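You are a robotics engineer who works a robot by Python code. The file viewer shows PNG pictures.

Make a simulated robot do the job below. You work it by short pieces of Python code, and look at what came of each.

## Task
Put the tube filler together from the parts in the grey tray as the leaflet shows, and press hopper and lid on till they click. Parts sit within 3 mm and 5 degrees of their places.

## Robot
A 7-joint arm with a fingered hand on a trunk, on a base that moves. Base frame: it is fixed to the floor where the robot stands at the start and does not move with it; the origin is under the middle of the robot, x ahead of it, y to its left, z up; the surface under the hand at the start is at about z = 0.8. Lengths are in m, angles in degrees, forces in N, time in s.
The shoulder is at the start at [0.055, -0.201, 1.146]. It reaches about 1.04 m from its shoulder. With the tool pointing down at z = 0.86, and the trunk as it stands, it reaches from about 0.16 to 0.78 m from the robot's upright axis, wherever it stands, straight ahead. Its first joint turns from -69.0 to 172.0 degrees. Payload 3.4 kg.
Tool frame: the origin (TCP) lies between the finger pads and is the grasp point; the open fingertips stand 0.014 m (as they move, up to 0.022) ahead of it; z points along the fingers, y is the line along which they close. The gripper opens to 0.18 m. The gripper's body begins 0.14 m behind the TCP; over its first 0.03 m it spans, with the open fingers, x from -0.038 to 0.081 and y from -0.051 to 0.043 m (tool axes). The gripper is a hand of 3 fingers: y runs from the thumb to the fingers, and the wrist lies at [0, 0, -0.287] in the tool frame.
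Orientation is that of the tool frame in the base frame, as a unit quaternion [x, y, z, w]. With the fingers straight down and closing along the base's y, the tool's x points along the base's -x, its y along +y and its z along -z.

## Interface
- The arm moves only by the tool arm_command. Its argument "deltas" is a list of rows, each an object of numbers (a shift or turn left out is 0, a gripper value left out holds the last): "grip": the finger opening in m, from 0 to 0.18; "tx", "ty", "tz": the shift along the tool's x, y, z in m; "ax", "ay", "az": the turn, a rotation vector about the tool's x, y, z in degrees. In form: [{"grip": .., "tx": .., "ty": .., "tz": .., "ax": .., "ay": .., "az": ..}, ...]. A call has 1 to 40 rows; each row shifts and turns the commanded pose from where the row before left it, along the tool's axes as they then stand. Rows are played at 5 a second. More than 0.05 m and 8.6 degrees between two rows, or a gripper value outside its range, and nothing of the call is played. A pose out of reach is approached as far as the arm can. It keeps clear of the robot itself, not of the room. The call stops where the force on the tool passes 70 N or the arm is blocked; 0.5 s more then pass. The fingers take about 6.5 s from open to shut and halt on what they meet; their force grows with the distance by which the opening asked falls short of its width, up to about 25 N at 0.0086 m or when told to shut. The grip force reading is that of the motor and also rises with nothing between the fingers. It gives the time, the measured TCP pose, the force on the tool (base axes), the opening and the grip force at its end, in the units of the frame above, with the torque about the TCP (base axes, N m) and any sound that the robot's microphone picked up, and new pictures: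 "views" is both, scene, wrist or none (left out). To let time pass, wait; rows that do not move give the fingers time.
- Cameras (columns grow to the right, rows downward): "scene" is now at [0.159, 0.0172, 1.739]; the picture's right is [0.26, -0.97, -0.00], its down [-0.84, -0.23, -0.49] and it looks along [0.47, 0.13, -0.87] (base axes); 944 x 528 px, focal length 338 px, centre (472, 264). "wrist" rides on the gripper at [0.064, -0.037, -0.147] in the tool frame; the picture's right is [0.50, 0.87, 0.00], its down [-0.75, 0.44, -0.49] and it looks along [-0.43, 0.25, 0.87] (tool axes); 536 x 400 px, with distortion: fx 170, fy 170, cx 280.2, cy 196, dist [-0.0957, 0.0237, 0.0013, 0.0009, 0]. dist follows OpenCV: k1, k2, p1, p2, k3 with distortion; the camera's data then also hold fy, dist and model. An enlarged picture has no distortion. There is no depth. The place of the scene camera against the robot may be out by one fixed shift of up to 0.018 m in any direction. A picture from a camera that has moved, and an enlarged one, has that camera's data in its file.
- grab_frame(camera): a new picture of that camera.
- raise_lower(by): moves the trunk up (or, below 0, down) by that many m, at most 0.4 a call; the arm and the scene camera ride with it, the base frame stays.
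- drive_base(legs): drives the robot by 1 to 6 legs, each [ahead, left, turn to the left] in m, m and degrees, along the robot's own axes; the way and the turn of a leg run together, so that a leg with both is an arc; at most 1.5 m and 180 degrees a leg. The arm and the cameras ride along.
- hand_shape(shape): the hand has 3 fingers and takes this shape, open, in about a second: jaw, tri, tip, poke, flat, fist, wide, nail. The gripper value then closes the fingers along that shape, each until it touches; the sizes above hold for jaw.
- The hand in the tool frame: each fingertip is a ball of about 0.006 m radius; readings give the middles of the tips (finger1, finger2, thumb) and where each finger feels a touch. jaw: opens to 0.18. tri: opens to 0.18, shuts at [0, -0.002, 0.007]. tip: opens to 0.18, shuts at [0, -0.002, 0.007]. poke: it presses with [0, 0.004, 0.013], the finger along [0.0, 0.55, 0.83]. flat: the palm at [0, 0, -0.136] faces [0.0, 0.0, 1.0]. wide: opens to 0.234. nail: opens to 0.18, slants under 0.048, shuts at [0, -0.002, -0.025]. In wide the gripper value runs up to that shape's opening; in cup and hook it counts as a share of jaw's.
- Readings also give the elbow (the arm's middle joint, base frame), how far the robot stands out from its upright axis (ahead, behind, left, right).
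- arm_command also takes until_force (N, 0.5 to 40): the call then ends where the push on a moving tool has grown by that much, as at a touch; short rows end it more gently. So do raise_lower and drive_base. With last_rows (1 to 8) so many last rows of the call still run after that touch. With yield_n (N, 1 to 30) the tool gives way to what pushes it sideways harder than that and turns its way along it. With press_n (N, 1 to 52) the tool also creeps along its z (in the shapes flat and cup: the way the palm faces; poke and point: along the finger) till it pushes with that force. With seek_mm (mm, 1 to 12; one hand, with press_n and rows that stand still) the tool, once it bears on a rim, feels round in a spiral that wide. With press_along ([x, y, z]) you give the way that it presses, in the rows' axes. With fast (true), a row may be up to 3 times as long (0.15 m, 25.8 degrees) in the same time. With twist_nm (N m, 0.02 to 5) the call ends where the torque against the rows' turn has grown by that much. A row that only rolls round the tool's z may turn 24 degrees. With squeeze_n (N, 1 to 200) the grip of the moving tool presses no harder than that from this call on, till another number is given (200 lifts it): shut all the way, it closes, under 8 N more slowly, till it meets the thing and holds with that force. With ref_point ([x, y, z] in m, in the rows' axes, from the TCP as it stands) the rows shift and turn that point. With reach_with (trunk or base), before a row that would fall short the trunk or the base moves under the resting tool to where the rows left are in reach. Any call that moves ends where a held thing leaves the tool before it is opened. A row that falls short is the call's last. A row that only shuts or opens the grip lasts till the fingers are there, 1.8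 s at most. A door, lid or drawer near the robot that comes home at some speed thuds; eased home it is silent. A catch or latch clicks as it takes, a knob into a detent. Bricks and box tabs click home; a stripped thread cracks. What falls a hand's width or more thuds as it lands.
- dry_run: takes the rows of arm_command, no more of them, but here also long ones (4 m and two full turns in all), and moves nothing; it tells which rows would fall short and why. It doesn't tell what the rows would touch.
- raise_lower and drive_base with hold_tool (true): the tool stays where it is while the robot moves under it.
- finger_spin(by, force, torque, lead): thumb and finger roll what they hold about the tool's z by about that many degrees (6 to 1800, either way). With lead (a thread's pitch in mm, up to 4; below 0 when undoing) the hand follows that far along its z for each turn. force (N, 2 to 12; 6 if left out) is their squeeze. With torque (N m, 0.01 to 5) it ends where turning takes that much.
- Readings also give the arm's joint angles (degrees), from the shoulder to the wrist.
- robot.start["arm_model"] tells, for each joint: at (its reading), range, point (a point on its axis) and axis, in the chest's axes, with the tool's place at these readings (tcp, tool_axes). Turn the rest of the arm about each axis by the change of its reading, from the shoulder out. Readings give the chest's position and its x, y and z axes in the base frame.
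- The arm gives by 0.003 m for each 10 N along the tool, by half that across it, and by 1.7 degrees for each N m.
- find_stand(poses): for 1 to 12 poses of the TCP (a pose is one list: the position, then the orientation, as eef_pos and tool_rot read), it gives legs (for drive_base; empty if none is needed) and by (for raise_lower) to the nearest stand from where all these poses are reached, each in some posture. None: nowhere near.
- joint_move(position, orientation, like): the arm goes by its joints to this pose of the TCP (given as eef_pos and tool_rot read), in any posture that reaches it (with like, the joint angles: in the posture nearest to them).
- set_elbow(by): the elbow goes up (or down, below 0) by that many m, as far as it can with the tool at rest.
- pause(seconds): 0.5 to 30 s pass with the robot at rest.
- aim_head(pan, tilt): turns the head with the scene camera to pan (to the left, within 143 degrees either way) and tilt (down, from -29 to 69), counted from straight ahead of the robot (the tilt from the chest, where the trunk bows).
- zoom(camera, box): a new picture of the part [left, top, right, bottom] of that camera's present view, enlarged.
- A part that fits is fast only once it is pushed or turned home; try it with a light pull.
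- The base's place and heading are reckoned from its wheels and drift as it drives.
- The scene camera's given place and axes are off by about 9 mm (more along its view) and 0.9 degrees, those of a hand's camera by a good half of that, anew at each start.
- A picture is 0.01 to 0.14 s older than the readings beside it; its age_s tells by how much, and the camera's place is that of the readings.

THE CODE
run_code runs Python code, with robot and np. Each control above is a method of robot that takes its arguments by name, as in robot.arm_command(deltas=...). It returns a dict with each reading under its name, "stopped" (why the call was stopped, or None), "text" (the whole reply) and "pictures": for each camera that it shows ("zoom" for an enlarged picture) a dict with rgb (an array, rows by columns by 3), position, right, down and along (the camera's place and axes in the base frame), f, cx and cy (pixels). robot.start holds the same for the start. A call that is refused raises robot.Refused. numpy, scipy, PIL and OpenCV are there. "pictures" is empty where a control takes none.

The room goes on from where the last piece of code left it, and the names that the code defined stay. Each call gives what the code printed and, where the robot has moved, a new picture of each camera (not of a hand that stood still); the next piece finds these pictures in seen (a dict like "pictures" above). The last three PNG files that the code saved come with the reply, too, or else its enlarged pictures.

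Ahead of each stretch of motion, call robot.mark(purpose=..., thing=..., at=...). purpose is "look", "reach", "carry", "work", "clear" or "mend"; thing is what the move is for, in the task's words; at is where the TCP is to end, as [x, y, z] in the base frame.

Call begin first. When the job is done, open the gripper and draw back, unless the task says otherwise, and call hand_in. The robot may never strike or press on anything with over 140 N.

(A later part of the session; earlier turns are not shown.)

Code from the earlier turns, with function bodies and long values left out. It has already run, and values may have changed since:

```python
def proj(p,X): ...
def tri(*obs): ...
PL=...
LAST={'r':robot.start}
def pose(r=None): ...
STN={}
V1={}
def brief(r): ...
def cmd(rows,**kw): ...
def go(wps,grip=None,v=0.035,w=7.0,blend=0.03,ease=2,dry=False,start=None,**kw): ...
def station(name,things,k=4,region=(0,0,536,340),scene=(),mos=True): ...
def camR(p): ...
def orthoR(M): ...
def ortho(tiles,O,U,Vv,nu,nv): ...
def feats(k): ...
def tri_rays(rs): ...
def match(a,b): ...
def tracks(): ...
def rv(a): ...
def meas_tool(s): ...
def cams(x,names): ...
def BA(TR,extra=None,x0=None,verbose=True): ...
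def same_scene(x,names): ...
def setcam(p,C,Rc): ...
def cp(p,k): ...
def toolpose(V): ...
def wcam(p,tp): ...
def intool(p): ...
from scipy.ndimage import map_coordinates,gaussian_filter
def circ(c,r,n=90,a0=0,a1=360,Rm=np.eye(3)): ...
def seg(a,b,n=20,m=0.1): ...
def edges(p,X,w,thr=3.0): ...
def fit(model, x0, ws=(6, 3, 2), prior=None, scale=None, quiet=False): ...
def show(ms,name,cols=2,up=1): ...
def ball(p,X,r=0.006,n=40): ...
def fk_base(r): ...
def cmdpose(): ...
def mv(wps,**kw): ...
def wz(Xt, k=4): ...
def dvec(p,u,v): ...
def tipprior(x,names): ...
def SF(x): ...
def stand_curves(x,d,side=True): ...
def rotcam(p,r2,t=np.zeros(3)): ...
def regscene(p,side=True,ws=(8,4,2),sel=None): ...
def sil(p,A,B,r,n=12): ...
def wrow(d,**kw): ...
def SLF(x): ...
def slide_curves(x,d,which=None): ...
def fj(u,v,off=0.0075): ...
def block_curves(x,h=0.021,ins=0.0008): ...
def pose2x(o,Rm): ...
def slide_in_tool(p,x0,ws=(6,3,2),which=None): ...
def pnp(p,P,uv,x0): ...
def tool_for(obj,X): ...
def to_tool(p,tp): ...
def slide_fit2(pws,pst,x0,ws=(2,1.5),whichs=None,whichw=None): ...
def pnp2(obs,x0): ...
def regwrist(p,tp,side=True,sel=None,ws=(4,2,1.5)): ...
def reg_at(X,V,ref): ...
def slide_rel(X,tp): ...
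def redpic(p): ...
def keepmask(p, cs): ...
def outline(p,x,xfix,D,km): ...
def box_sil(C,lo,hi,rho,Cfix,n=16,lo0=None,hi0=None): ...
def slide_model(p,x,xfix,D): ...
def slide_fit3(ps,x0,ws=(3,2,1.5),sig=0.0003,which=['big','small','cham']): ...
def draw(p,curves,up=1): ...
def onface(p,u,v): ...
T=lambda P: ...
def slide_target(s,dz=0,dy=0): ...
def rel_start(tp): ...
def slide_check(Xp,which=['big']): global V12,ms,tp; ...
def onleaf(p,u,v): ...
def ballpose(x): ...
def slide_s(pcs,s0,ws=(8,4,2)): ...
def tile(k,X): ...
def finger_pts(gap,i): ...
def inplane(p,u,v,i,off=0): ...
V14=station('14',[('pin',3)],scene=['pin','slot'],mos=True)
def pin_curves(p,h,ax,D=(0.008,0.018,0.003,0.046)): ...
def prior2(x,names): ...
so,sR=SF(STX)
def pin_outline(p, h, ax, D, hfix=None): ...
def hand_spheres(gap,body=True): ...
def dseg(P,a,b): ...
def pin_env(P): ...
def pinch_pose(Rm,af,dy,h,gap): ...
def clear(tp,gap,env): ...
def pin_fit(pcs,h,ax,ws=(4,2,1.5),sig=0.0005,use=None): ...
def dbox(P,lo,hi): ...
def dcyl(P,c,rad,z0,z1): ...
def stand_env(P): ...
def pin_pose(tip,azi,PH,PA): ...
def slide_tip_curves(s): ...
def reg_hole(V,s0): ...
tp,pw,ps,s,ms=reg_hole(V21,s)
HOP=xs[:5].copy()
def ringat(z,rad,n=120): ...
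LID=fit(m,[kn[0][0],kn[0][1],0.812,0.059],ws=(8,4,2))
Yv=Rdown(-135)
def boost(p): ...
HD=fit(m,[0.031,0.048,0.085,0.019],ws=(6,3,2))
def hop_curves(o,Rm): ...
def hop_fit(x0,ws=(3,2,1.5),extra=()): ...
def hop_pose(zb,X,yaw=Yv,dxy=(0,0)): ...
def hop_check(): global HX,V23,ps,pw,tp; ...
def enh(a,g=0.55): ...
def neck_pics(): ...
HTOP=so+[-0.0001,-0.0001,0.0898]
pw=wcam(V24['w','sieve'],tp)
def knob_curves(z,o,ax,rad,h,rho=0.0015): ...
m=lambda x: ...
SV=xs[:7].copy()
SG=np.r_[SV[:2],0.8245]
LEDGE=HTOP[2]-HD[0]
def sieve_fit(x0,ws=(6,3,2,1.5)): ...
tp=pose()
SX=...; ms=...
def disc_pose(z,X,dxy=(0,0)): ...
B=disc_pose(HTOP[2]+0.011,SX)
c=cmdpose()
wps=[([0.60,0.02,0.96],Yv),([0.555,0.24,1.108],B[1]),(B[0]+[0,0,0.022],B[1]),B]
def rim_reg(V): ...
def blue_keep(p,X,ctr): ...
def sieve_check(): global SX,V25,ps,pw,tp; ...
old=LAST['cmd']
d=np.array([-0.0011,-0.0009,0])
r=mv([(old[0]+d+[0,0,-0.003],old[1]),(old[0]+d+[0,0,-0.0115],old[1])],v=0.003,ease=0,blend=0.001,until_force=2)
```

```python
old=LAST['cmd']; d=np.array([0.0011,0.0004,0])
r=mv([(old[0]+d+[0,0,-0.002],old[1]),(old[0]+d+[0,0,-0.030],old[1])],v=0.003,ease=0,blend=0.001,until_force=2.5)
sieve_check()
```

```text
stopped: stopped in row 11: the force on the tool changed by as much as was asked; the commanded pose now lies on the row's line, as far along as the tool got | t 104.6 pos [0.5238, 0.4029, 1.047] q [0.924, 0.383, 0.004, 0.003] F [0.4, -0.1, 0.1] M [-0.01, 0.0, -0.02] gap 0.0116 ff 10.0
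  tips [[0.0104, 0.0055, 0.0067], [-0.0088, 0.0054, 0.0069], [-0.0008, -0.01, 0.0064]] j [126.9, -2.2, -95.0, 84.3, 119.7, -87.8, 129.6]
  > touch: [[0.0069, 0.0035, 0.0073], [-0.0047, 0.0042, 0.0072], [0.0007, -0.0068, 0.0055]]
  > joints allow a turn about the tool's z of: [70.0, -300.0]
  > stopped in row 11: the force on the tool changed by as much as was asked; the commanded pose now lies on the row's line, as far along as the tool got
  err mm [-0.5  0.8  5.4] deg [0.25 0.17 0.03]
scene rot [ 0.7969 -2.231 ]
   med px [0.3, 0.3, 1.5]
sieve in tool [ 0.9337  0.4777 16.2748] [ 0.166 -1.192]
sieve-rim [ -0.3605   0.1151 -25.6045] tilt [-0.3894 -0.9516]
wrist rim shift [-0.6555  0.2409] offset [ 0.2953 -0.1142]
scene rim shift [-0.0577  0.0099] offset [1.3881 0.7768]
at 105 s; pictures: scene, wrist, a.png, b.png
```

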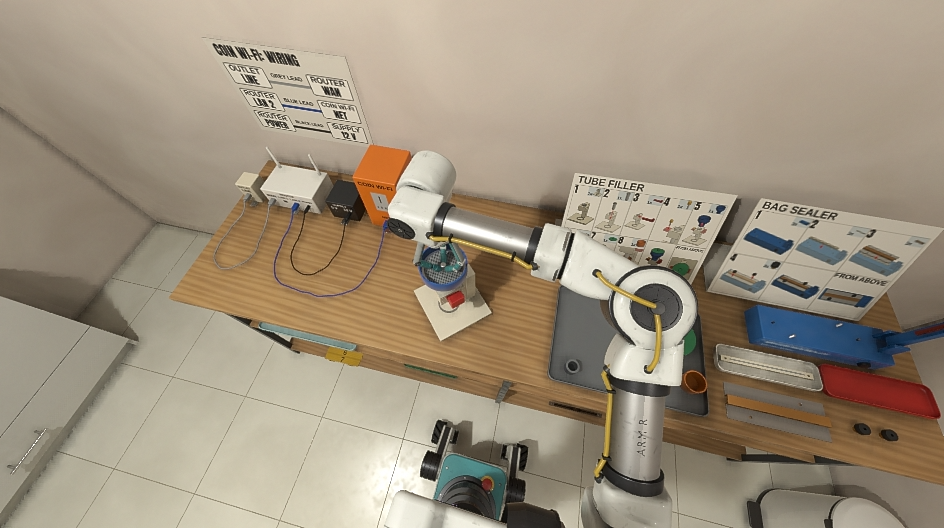

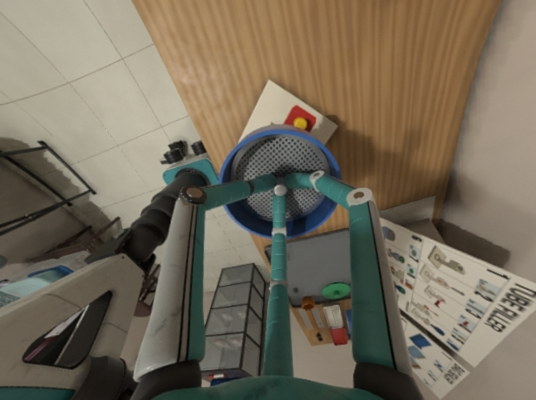

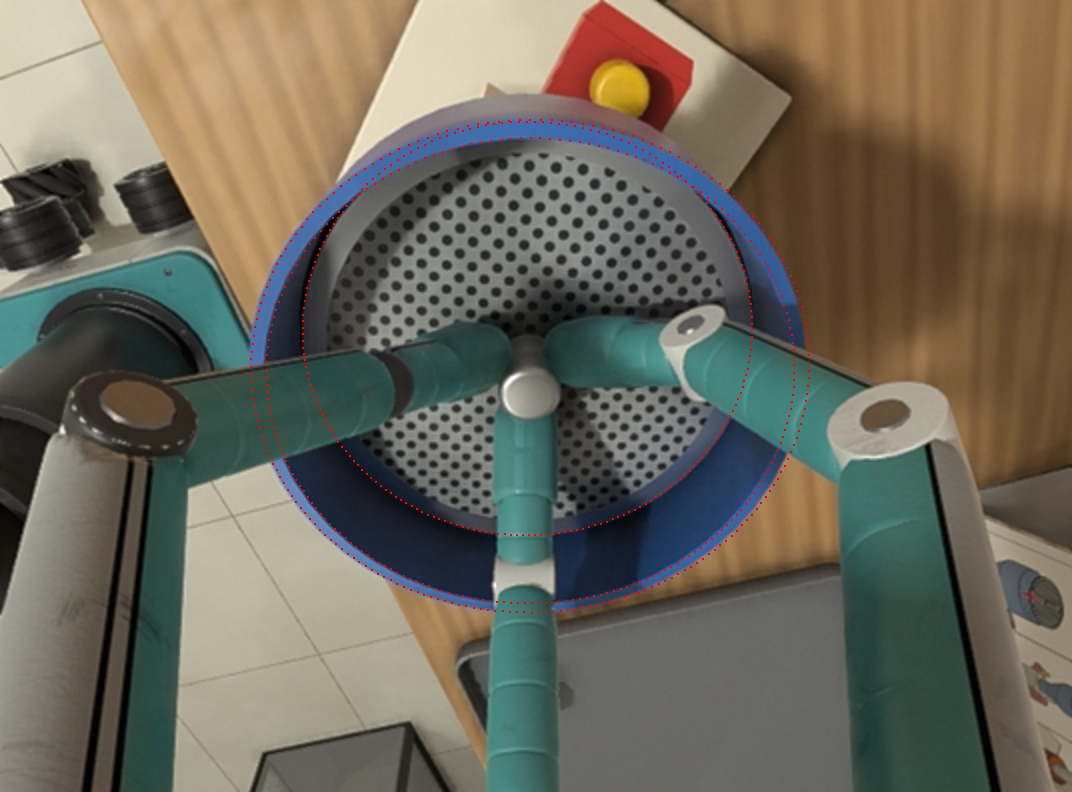

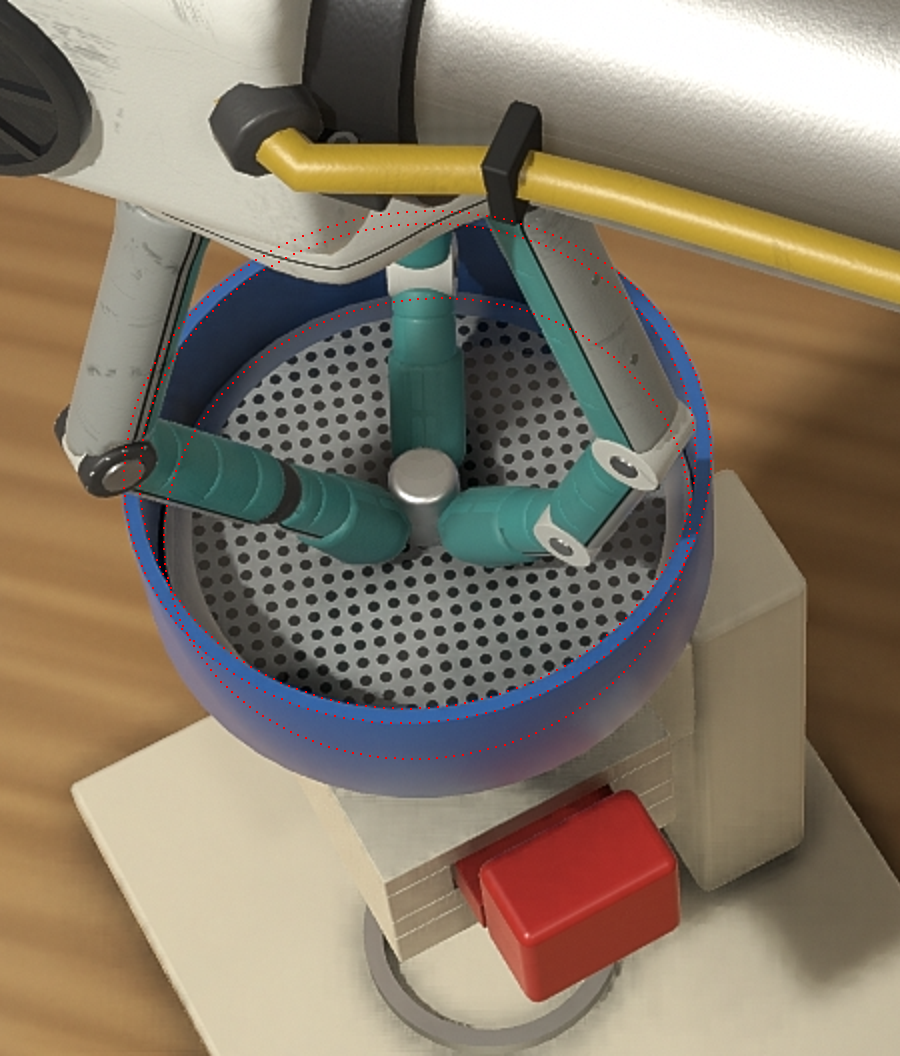

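```python
robot.mark(purpose='clear',thing='sieve',at=list(pose()[0]+[0,0,0.05]))
r=cmd([dict(grip=0.024)])
LG=np.array([0.5995,-0.243,0.829])
robot.mark(purpose='reach',thing='lid',at=list(LG))
c=cmdpose()
wps=[(c[0]+[0,0,0.052],Yv),([0.545,0.24,1.095],Yv),(LG+[-0.005,0.03,0.08],Yv),(LG+[0,0,0.027],Yv)]
r=go(wps,start=c,v=0.04,blend=0.025,grip=lambda i,n:None if i<3 else 0.038)
PL['lid']=LID[:3]
V26=station('26',[('lid',2.6)],scene=['hop'],mos=False); tp=toolpose(V26); pw=wcam(V26['w','lid'],tp)
lz=[cp(V1['w','lid'],'w1'),cp(V14['s','lid'],'s14')]+[cp(t,'w14') for t in STN['w14']['tiles'] if any(0<u<536 and 0<v_<396 for u,v_ in proj(t,circ([0.598,-0.245,0.815],0.059,8)))]+[pw]
for z in lz: edges(z,circ(so,0.02),2)
grp=[0,1]+[2]*(len(lz)-3)+[3]
m=lambda x:[(z,c) for i,p in zip(grp,lz) for z in [rotcam(p,x[6+2*i:8+2*i]) if i<3 else p] for c in [circ(x[:3]-[0,0,0.001],x[3],150)]+knob_curves(z,x[:3],[0,0,1],x[4],x[5],0.003)]
xs=fit(m,np.r_[LID[:3],0.059,0.012,0.019,np.zeros(6)],ws=(5,3,2),prior=lambda x:x[6:]/0.001,quiet=True); print(xs); LV=xs[:6].copy()
show([z for z in m(xs) if z[0]['rgb'] is pw['rgb']],'a.png',1,2)
ps=regscene(V26['s','hop'],sel=[2,3,10]); o=HTOP-[0,0,0.0255]
draw(ps,[circ(HTOP,HOP[3],200),circ(o,SV[3],200)]+knob_curves(ps,o,[0,0,1],SV[5],SV[6]),2).crop((500,0,1400,1056)).save('b.png')
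```

```text
stopped: None | t 105.8 pos [0.5237, 0.4028, 1.0469] q [0.924, 0.383, 0.004, 0.003] F [-0.6, 1.1, -0.3] M [0.0, 0.03, -0.01] gap 0.0249 ff 0.0
  tips [[0.0157, 0.0088, 0.0072], [-0.0153, 0.0089, 0.0076], [0.0008, -0.0174, 0.0066]] j [126.9, -2.2, -94.9, 84.3, 119.7, -87.8, 129.6]
  > mean force: [-0.04, 0.02, 0.25]
  > joints allow a turn about the tool's z of: [70.0, -300.0]
stopped: None | t 110.7 pos [0.5994, -0.2426, 0.855] q [0.924, 0.382, 0.0, -0.002] F [-0.1, 0.3, -1.0] M [0.03, 0.01, -0.04] gap 0.0397 ff 0.1
  tips [[0.022, 0.0138, 0.0072], [-0.0225, 0.013, 0.0069], [0.0002, -0.0261, 0.0076]] j [113.3, 65.2, -111.3, 95.9, 96.1, -83.1, 74.1]
  > joints allow a turn about the tool's z of: [100.0, -240.0]
  err mm [-0.1  0.4 -1. ] deg [ 0.21  0.09 -0.08]
[ 0.5994 -0.2423  0.8133  0.0587  0.0116  0.0204 -0.0003  0.0001  0.0001 -0.0001  0.     -0.0014]
a.png cell 1072 792
scene rot [-0.1818  2.463 ]
at 111 s; pictures: scene, wrist, a.png, b.png
```

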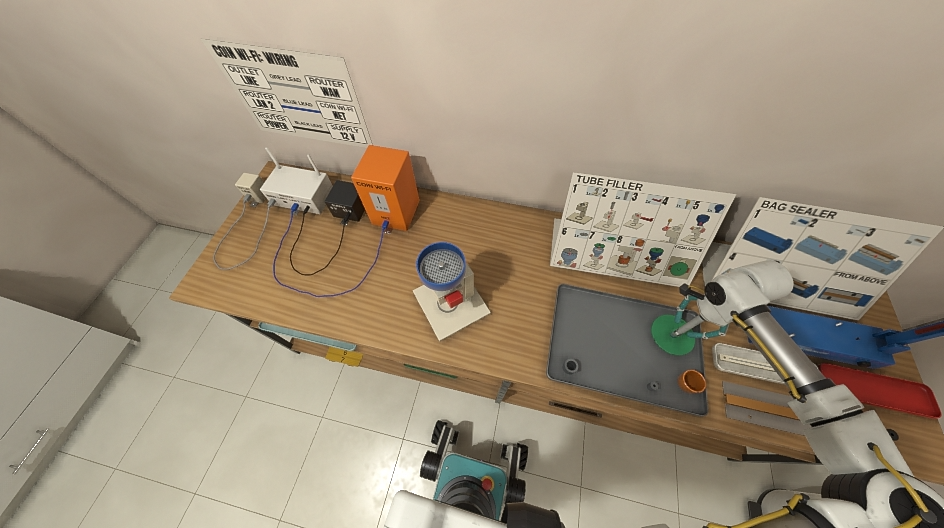

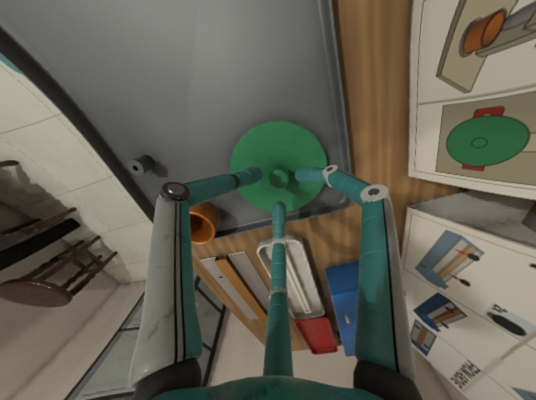

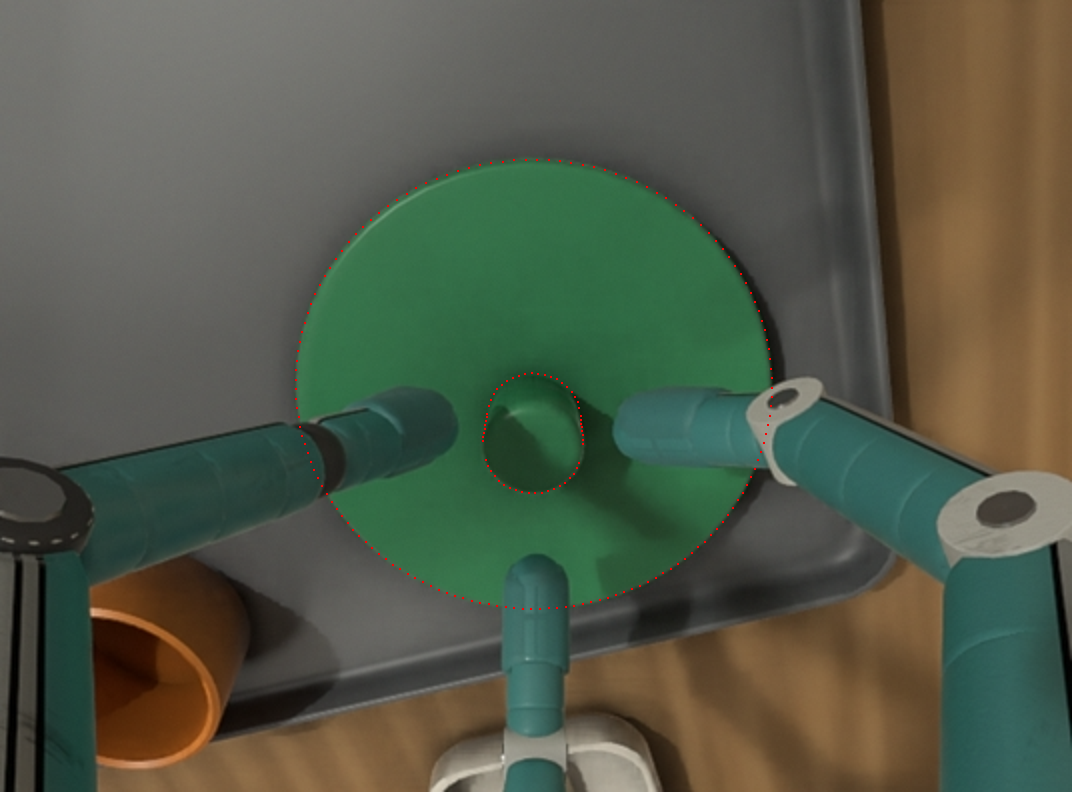

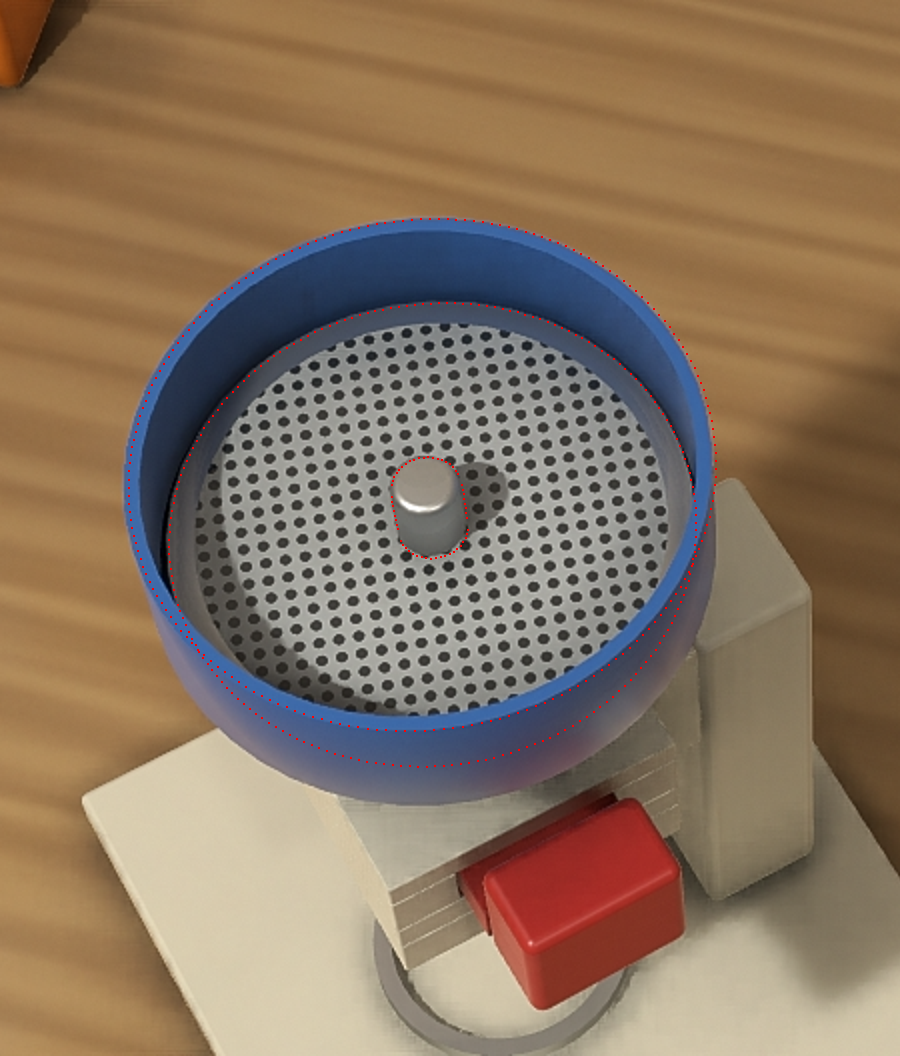

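```python
LG=np.r_[LV[:2],0.831]
r=mv([(LG,Yv)],v=0.009,ease=1)
r=cmd([dict(grip=0.0)],squeeze_n=15)
def lid_curves(p,o,up):
    # outline: lower edge on the near side, upper edge on the far side
    up=np.array(up,float); v=p['position']-o; v=v-up*(v@up); D=np.linalg.norm(v); v/=D; Rm=np.stack([v,np.cross(up,v),up],1)
    return [circ(o-up*0.001,LV[3],140,70,290,Rm=Rm),circ(o-up*0.003,LV[3],40,-38,38,Rm=Rm)]+knob_curves(p,o,up,LV[4],LV[5],0.003)[2:]
def lid_fit(x0,ws=(6,3,2,1.5)):
    p=wz([0,0,0.018],2.6); edges(p,circ([0,0,0.01],0.02),2)
    m=lambda x:[(p,c) for c in lid_curves(p,x[:3],-rv([x[3],x[4],0])[:,2])]
    x=fit(m,x0,ws=ws,scale=[.001]*3+[.01]*2); print('lid in tool',x[:3]*1e3,np.degrees(x[3:])); return x,m(x)
tp=pose(); LX,ms=lid_fit(np.array([0,0,tp[0][2]-LV[2],0,0]))
assert 0.016<r['finger_gap']<0.026 and np.abs(LX[3:]).max()<0.08
robot.mark(purpose='carry',thing='lid',at=list(disc_pose(HTOP[2]+0.005,LX)[0]))
B=disc_pose(HTOP[2]+0.017,LX); c=cmdpose()
wps=[(c[0]+[0,0.005,0.05],Yv),([0.555,0.225,1.115],B[1]),(B[0]+[0,0,0.022],B[1]),B]
r=go(wps,start=c,v=0.038,blend=0.04,ease=3)
def lid_check():
    global V27,tp,LX,pw,ps
    V27=station('27',[('rim',2.4)],scene=['hop'],mos=False); tp=toolpose(V27); pw=wcam(V27['w','rim'],tp); ps=regscene(V27['s','hop'],sel=[2,3,10])
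    LX,ms=lid_fit(LX,ws=(3,2,1.5)); o=tp[0]+tp[1]@LX[:3]; Rm=tp[1]@rv([LX[3],LX[4],0]); print('lid-rim',(o-HTOP)*1e3,'tilt',np.degrees(Rm[:2,2]))
    b=fit(lambda x:[(ps,c) for c in lid_curves(ps,o+[x[0],x[1],0],-Rm[:,2])],[0,0],ws=(3,2,1.5),quiet=True); print('scene offset',(o[:2]+b-HTOP[:2])*1e3)
    cs=[circ(HTOP,HOP[3],200),circ(HTOP-[0,0,0.0353],HOP[3],200)]
    draw(pw,cs+lid_curves(pw,o,-Rm[:,2])+slide_tip_curves([0.0112,0.001]),2).save('a.png'); draw(ps,cs+lid_curves(ps,o,-Rm[:,2]),2).crop((500,0,1400,1056)).save('b.png')
lid_check()
```

```text
stopped: None | t 111.9 pos [0.6009, -0.2425, 0.8301] q [0.924, 0.382, 0.0, -0.002] F [0.3, -0.8, -1.1] M [0.01, -0.01, -0.01] gap 0.0397 ff 0.2
  tips [[0.022, 0.0138, 0.0072], [-0.0225, 0.013, 0.0069], [0.0002, -0.0261, 0.0076]] j [110.7, 65.1, -111.6, 96.0, 94.7, -80.4, 74.5]
  > joints allow a turn about the tool's z of: [100.0, -240.0]
  err mm [ 1.5 -0.2 -0.9] deg [ 0.21  0.09 -0.08]
stopped: None | t 114.1 pos [0.6003, -0.2426, 0.8299] q [0.924, 0.382, 0.0, -0.002] F [-0.3, 0.2, 0.7] M [0.0, -0.02, 0.01] gap 0.0219 ff 14.9
  tips [[0.012, 0.0076, 0.0068], [-0.0111, 0.0079, 0.0076], [-0.0004, -0.0145, 0.0065]] j [110.7, 65.1, -111.5, 96.1, 94.7, -80.5, 74.5]
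  > mean force: [-0.05, -0.09, 0.15]
  > touch: [[0.0096, 0.0052, 0.0061], [-0.0088, 0.0066, 0.0057], [-0.0004, -0.0116, 0.0062]]
  > joints allow a turn about the tool's z of: [100.0, -240.0]
   med px [0.2, 0.3, 0.3, 1.5]
lid in tool [-0.0023 -0.7247 15.7962] [0.8068 0.0103]
stopped: None | t 119.7 pos [0.5256, 0.402, 1.0895] q [0.924, 0.382, 0.002, 0.004] F [0.1, 1.2, -0.7] M [-0.03, 0.05, -0.02] gap 0.0219 ff 15.1
  tips [[0.0122, 0.0069, 0.0063], [-0.0128, 0.0083, 0.0073], [-0.0004, -0.0145, 0.0065]] j [128.7, -2.9, -91.9, 79.9, 121.2, -92.4, 127.9]
  > touch: [[0.0085, 0.0054, 0.0069], [-0.0098, 0.0058, 0.0054], [-0.0007, -0.0127, 0.0062]]
  > joints allow a turn about the tool's z of: [70.0, -300.0]
  err mm [ 0.2 -0.1  0.7] deg [ 0.24  0.18 -0.08]
scene rot [ 0.8143 -2.3306]
   med px [0.0, 0.3, 0.3, 1.7]
lid in tool [-0.0517 -0.9203 15.909 ] [0.6822 0.0689]
lid-rim [ 0.3511 -0.2803 16.9574] tilt [0.0338 0.242 ]
scene offset [-0.1413 -0.1864]
at 120 s; pictures: scene, wrist, a.png, b.png
```

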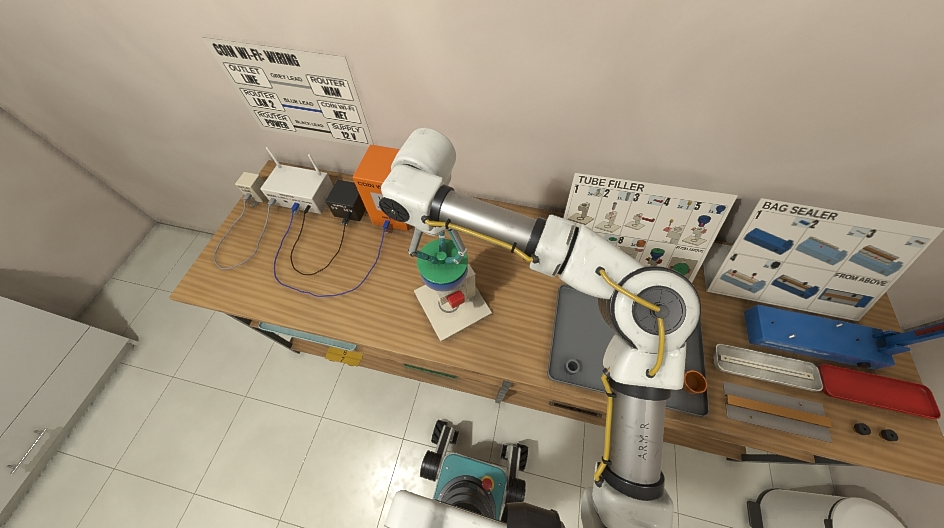

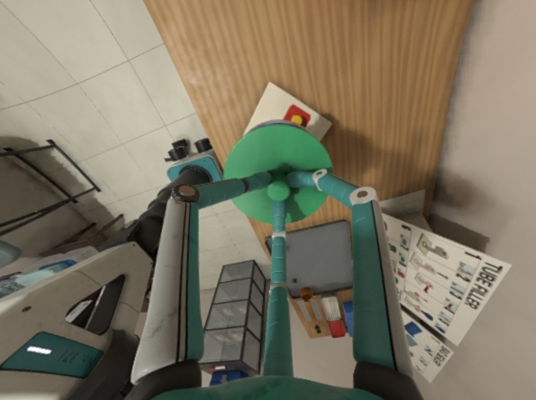

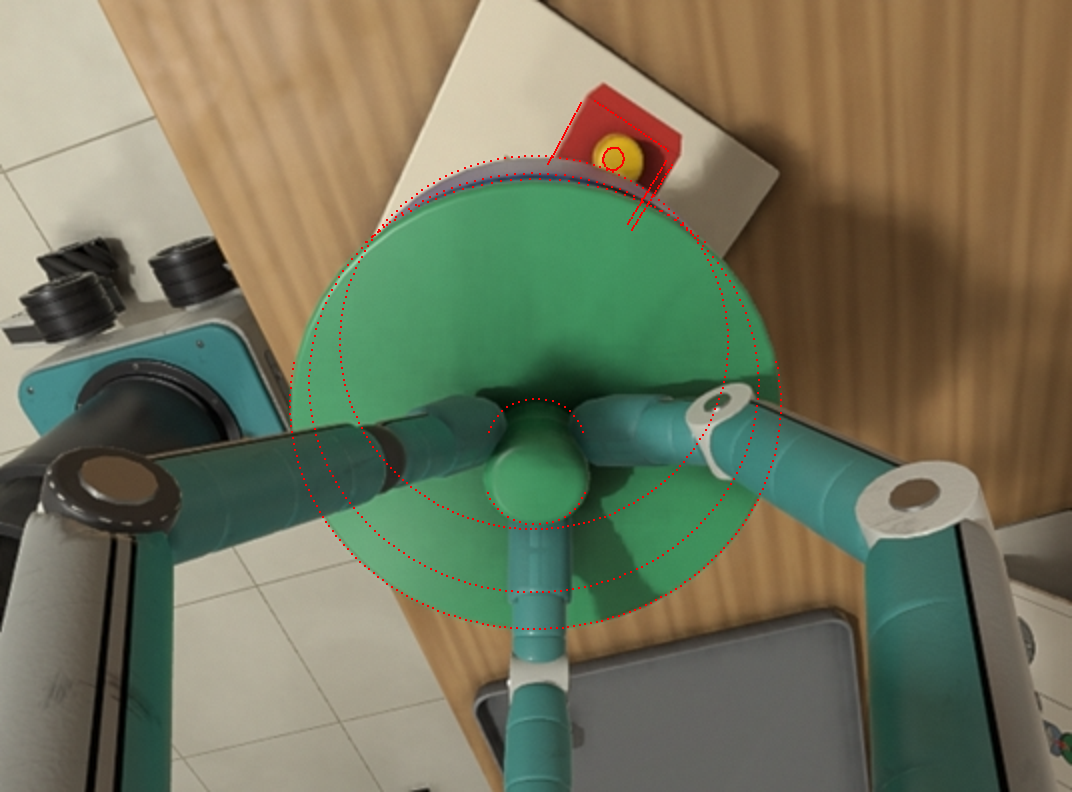

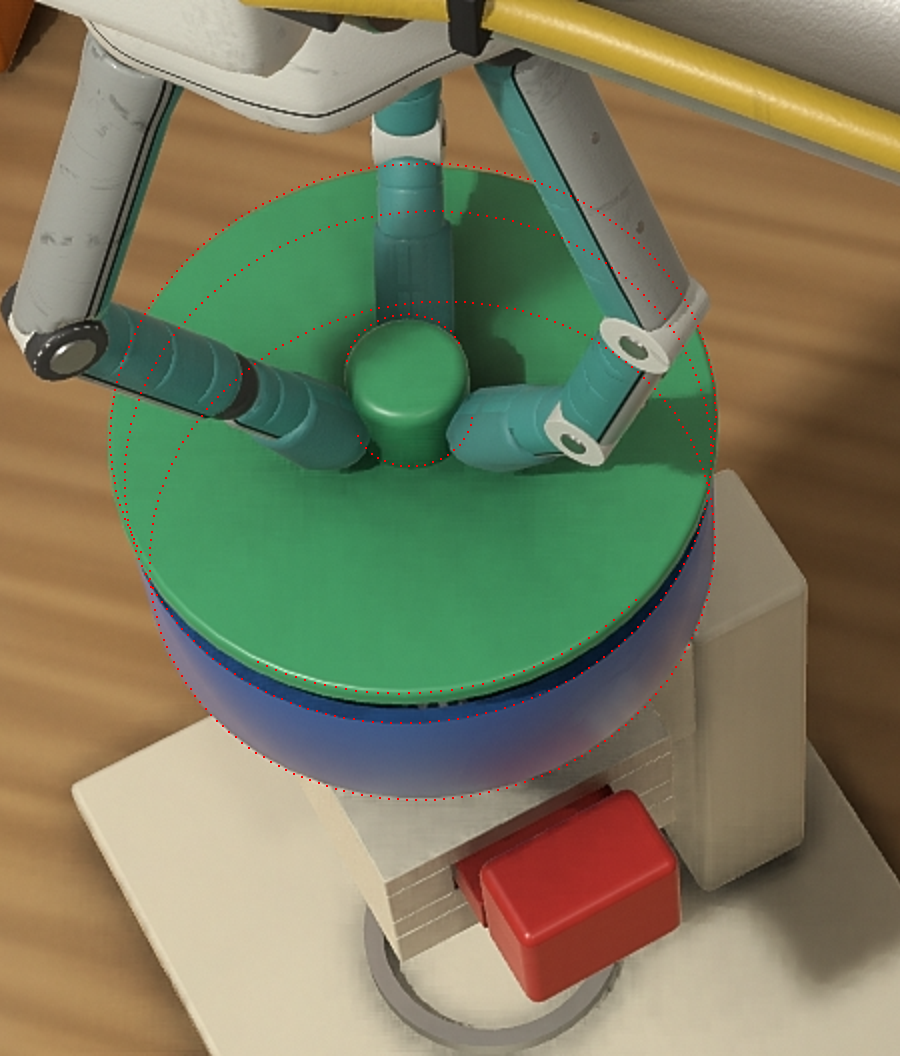

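```python
old=LAST['cmd']
r=mv([(old[0]+[0,0.0002,-0.015],old[1])],v=0.0015,ease=0,until_force=3)
lid_check()
```

```text
stopped: stopped in row 10: the force on the tool changed by as much as was asked; the commanded pose now lies on the row's line, as far along as the tool got | t 122.2 pos [0.5264, 0.4003, 1.0774] q [0.924, 0.383, 0.003, 0.007] F [0.6, 1.1, 0.7] M [0.0, 0.0, 0.0] gap 0.022 ff 14.9
  tips [[0.0122, 0.0069, 0.0063], [-0.0128, 0.0083, 0.0073], [-0.0004, -0.0145, 0.0065]] j [128.4, -3.0, -93.2, 80.7, 121.1, -91.3, 128.0]
  > touch: [[0.0107, 0.0048, 0.006], [-0.0103, 0.0054, 0.0064], [-0.0002, -0.0119, 0.0062]]
  > joints allow a turn about the tool's z of: [70.0, -300.0]
  > stopped in row 10: the force on the tool changed by as much as was asked; the commanded pose now lies on the row's line, as far along as the tool got
  err mm [ 1.  -2.   3.6] deg [-0.03 -0.06  0.03]
scene rot [ 0.2455 -2.8391]
   med px [0.0, 0.1, 0.2, 1.5]
lid in tool [-0.1073 -0.972  15.879 ] [ 0.8794 -0.0283]
lid-rim [ 0.4138 -1.0208  5.2661] tilt [-0.0929  0.0007]
scene offset [0.3501 0.0635]
at 122 s; pictures: scene, wrist, a.png, b.png
```

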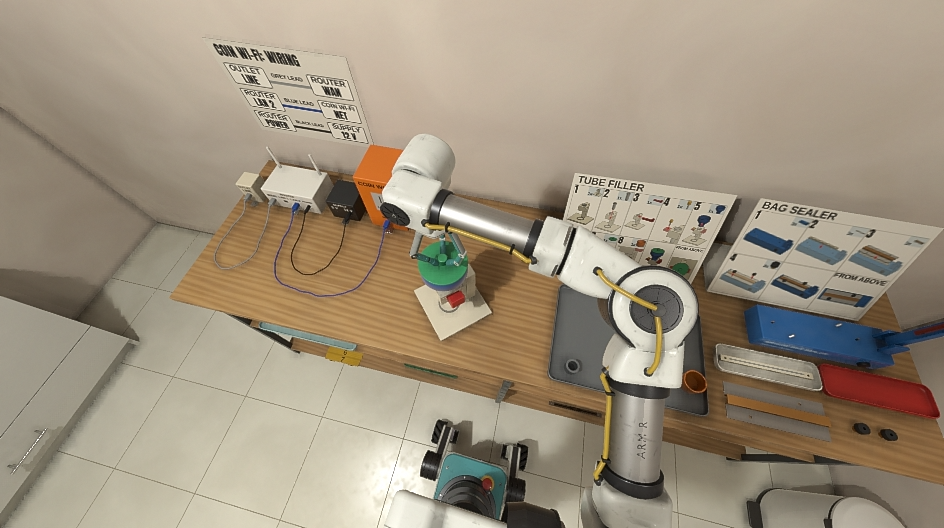

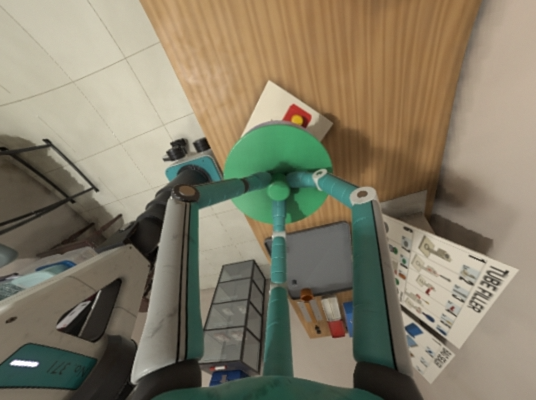

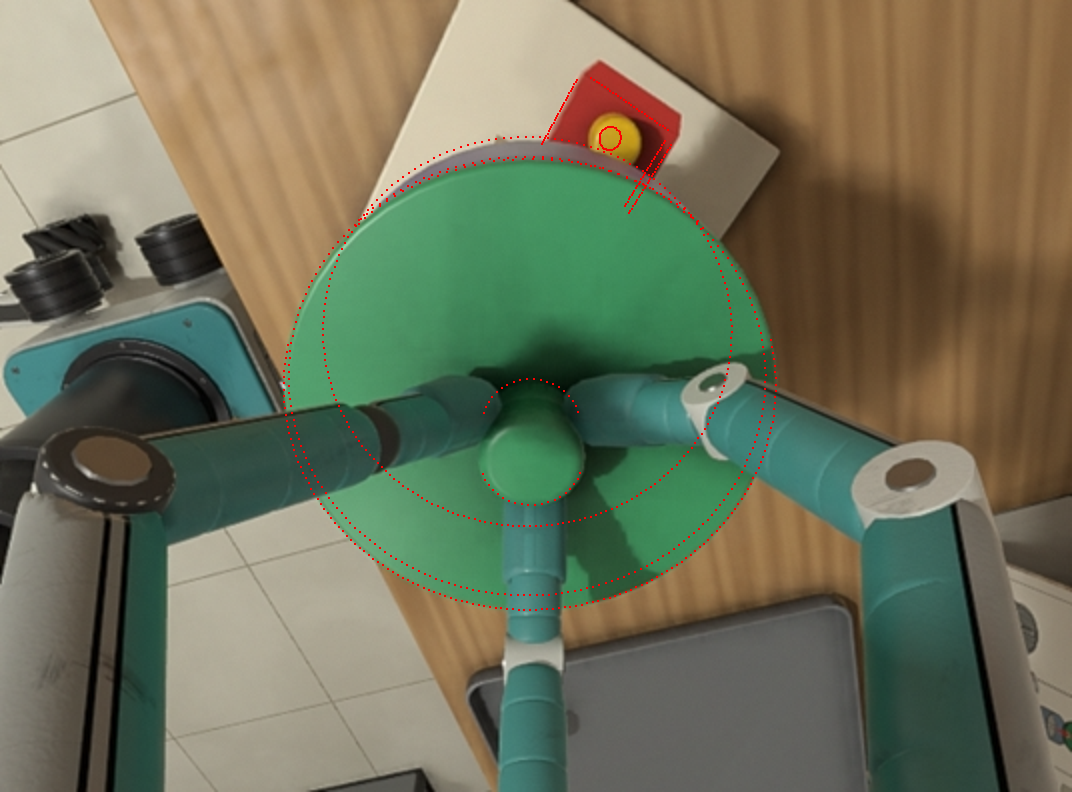

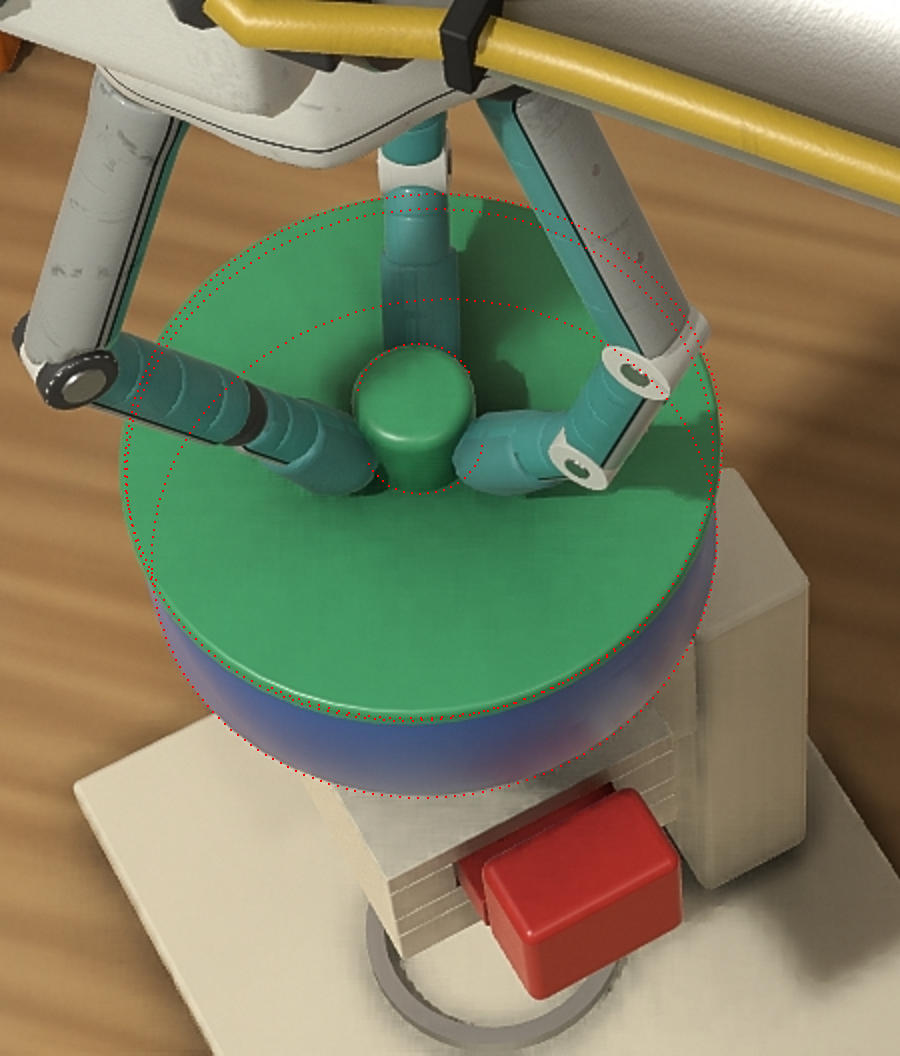

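```python
robot.mark(purpose='work',thing='lid',at=list(pose()[0]-[0,0,0.001]))
r=cmd([wrow([0,0,-0.001])]*9,until_force=12)
lid_check()
```

```text
stopped: stopped in row 9: the force on the tool changed by as much as was asked; the commanded pose now lies on the row's line, as far along as the tool got | t 124.5 pos [0.5255, 0.401, 1.0776] q [0.924, 0.383, 0.003, 0.007] F [-1.3, 0.4, 4.4] M [0.03, 0.03, -0.01] gap 0.0223 ff 14.5
  tips [[0.0131, 0.0066, 0.0058], [-0.0119, 0.0074, 0.0055], [0.0001, -0.0156, 0.0063]] j [128.1, -3.1, -93.1, 80.5, 120.9, -91.4, 127.9]
  > touch: [[0.0107, 0.0052, 0.0056], [-0.0095, 0.0045, 0.0054], [-0.0008, -0.0124, 0.0057]]
  > joints allow a turn about the tool's z of: [70.0, -300.0]
  > stopped in row 9: the force on the tool changed by as much as was asked; the commanded pose now lies on the row's line, as far along as the tool got
scene rot [-0.485  -2.7641]
   med px [0.0, 0.1, 0.4, 1.4]
lid in tool [-0.061  -1.2811 15.4927] [ 0.7854 -0.1073]
lid-rim [ 0.2166 -0.8313  6.3725] tilt [-0.0443 -0.1507]
scene offset [ 0.0088 -0.2465]
at 125 s; pictures: scene, wrist, a.png, b.png
```

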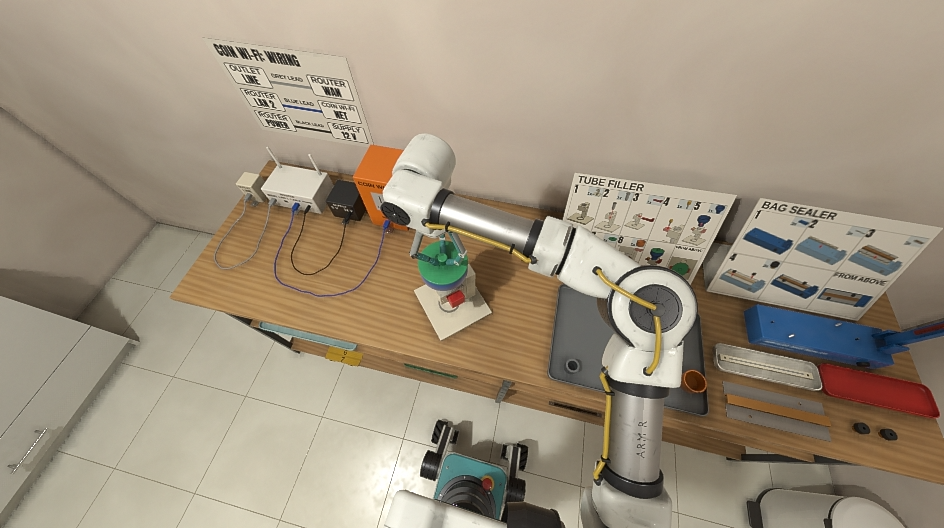

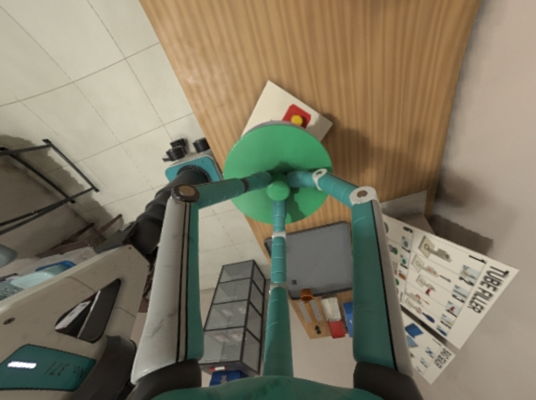

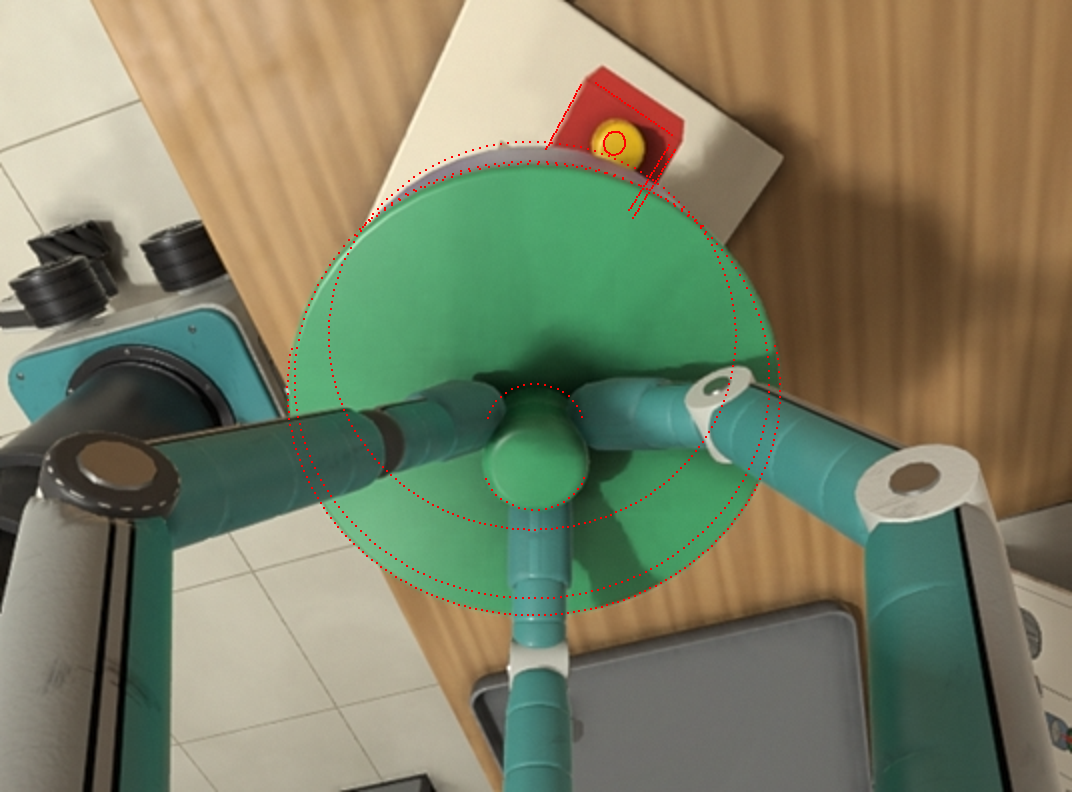

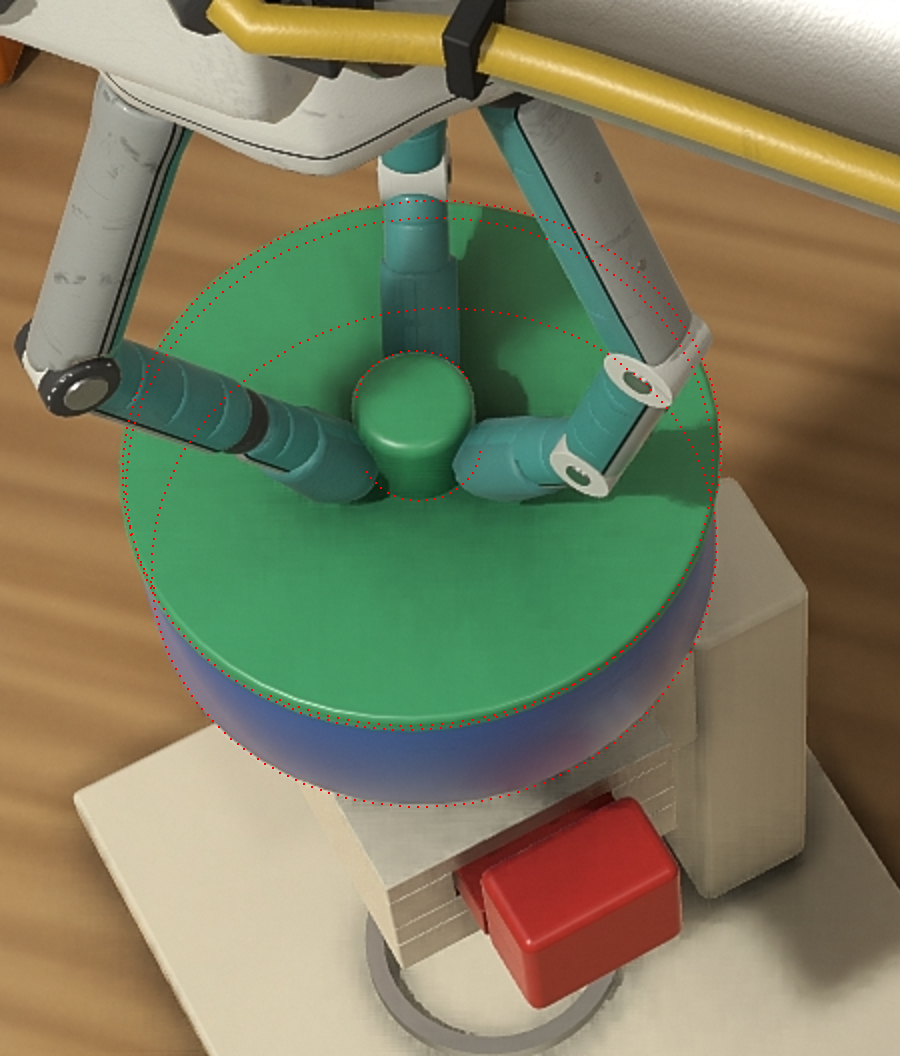

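```python
r=cmd([wrow([0,0,-0.0012])]*14,until_force=22)
lid_check()
```

```text
stopped: stopped in row 14: the force on the tool changed by as much as was asked; the commanded pose now lies on the row's line, as far along as the tool got | t 128.1 pos [0.5256, 0.4023, 1.0752] q [0.924, 0.382, 0.006, 0.004] F [-1.4, 0.8, 4.8] M [0.03, 0.03, 0.0] gap 0.0234 ff 14.6
  tips [[0.012, 0.007, 0.0062], [-0.0119, 0.0074, 0.0055], [0.0001, -0.0156, 0.0063]] j [127.9, -2.7, -92.8, 81.3, 120.3, -90.9, 128.4]
  > touch: [[0.0099, 0.0058, 0.0057], [-0.0108, 0.0051, 0.0063], [0.0, -0.0128, 0.0061]]
  > joints allow a turn about the tool's z of: [70.0, -300.0]
  > heard: snap
  > stopped in row 14: the force on the tool changed by as much as was asked; the commanded pose now lies on the row's line, as far along as the tool got
scene rot [-0.5892 -2.6735]
   med px [0.0, 0.0, 0.3, 1.5]
lid in tool [-0.1926 -1.3419 15.0203] [ 0.6906 -0.5442]
lid-rim [-0.1116  0.2625  4.4662] tilt [-0.0655 -0.1118]
scene offset [0.2784 0.3725]
at 128 s; pictures: scene, wrist, a.png, b.png
```

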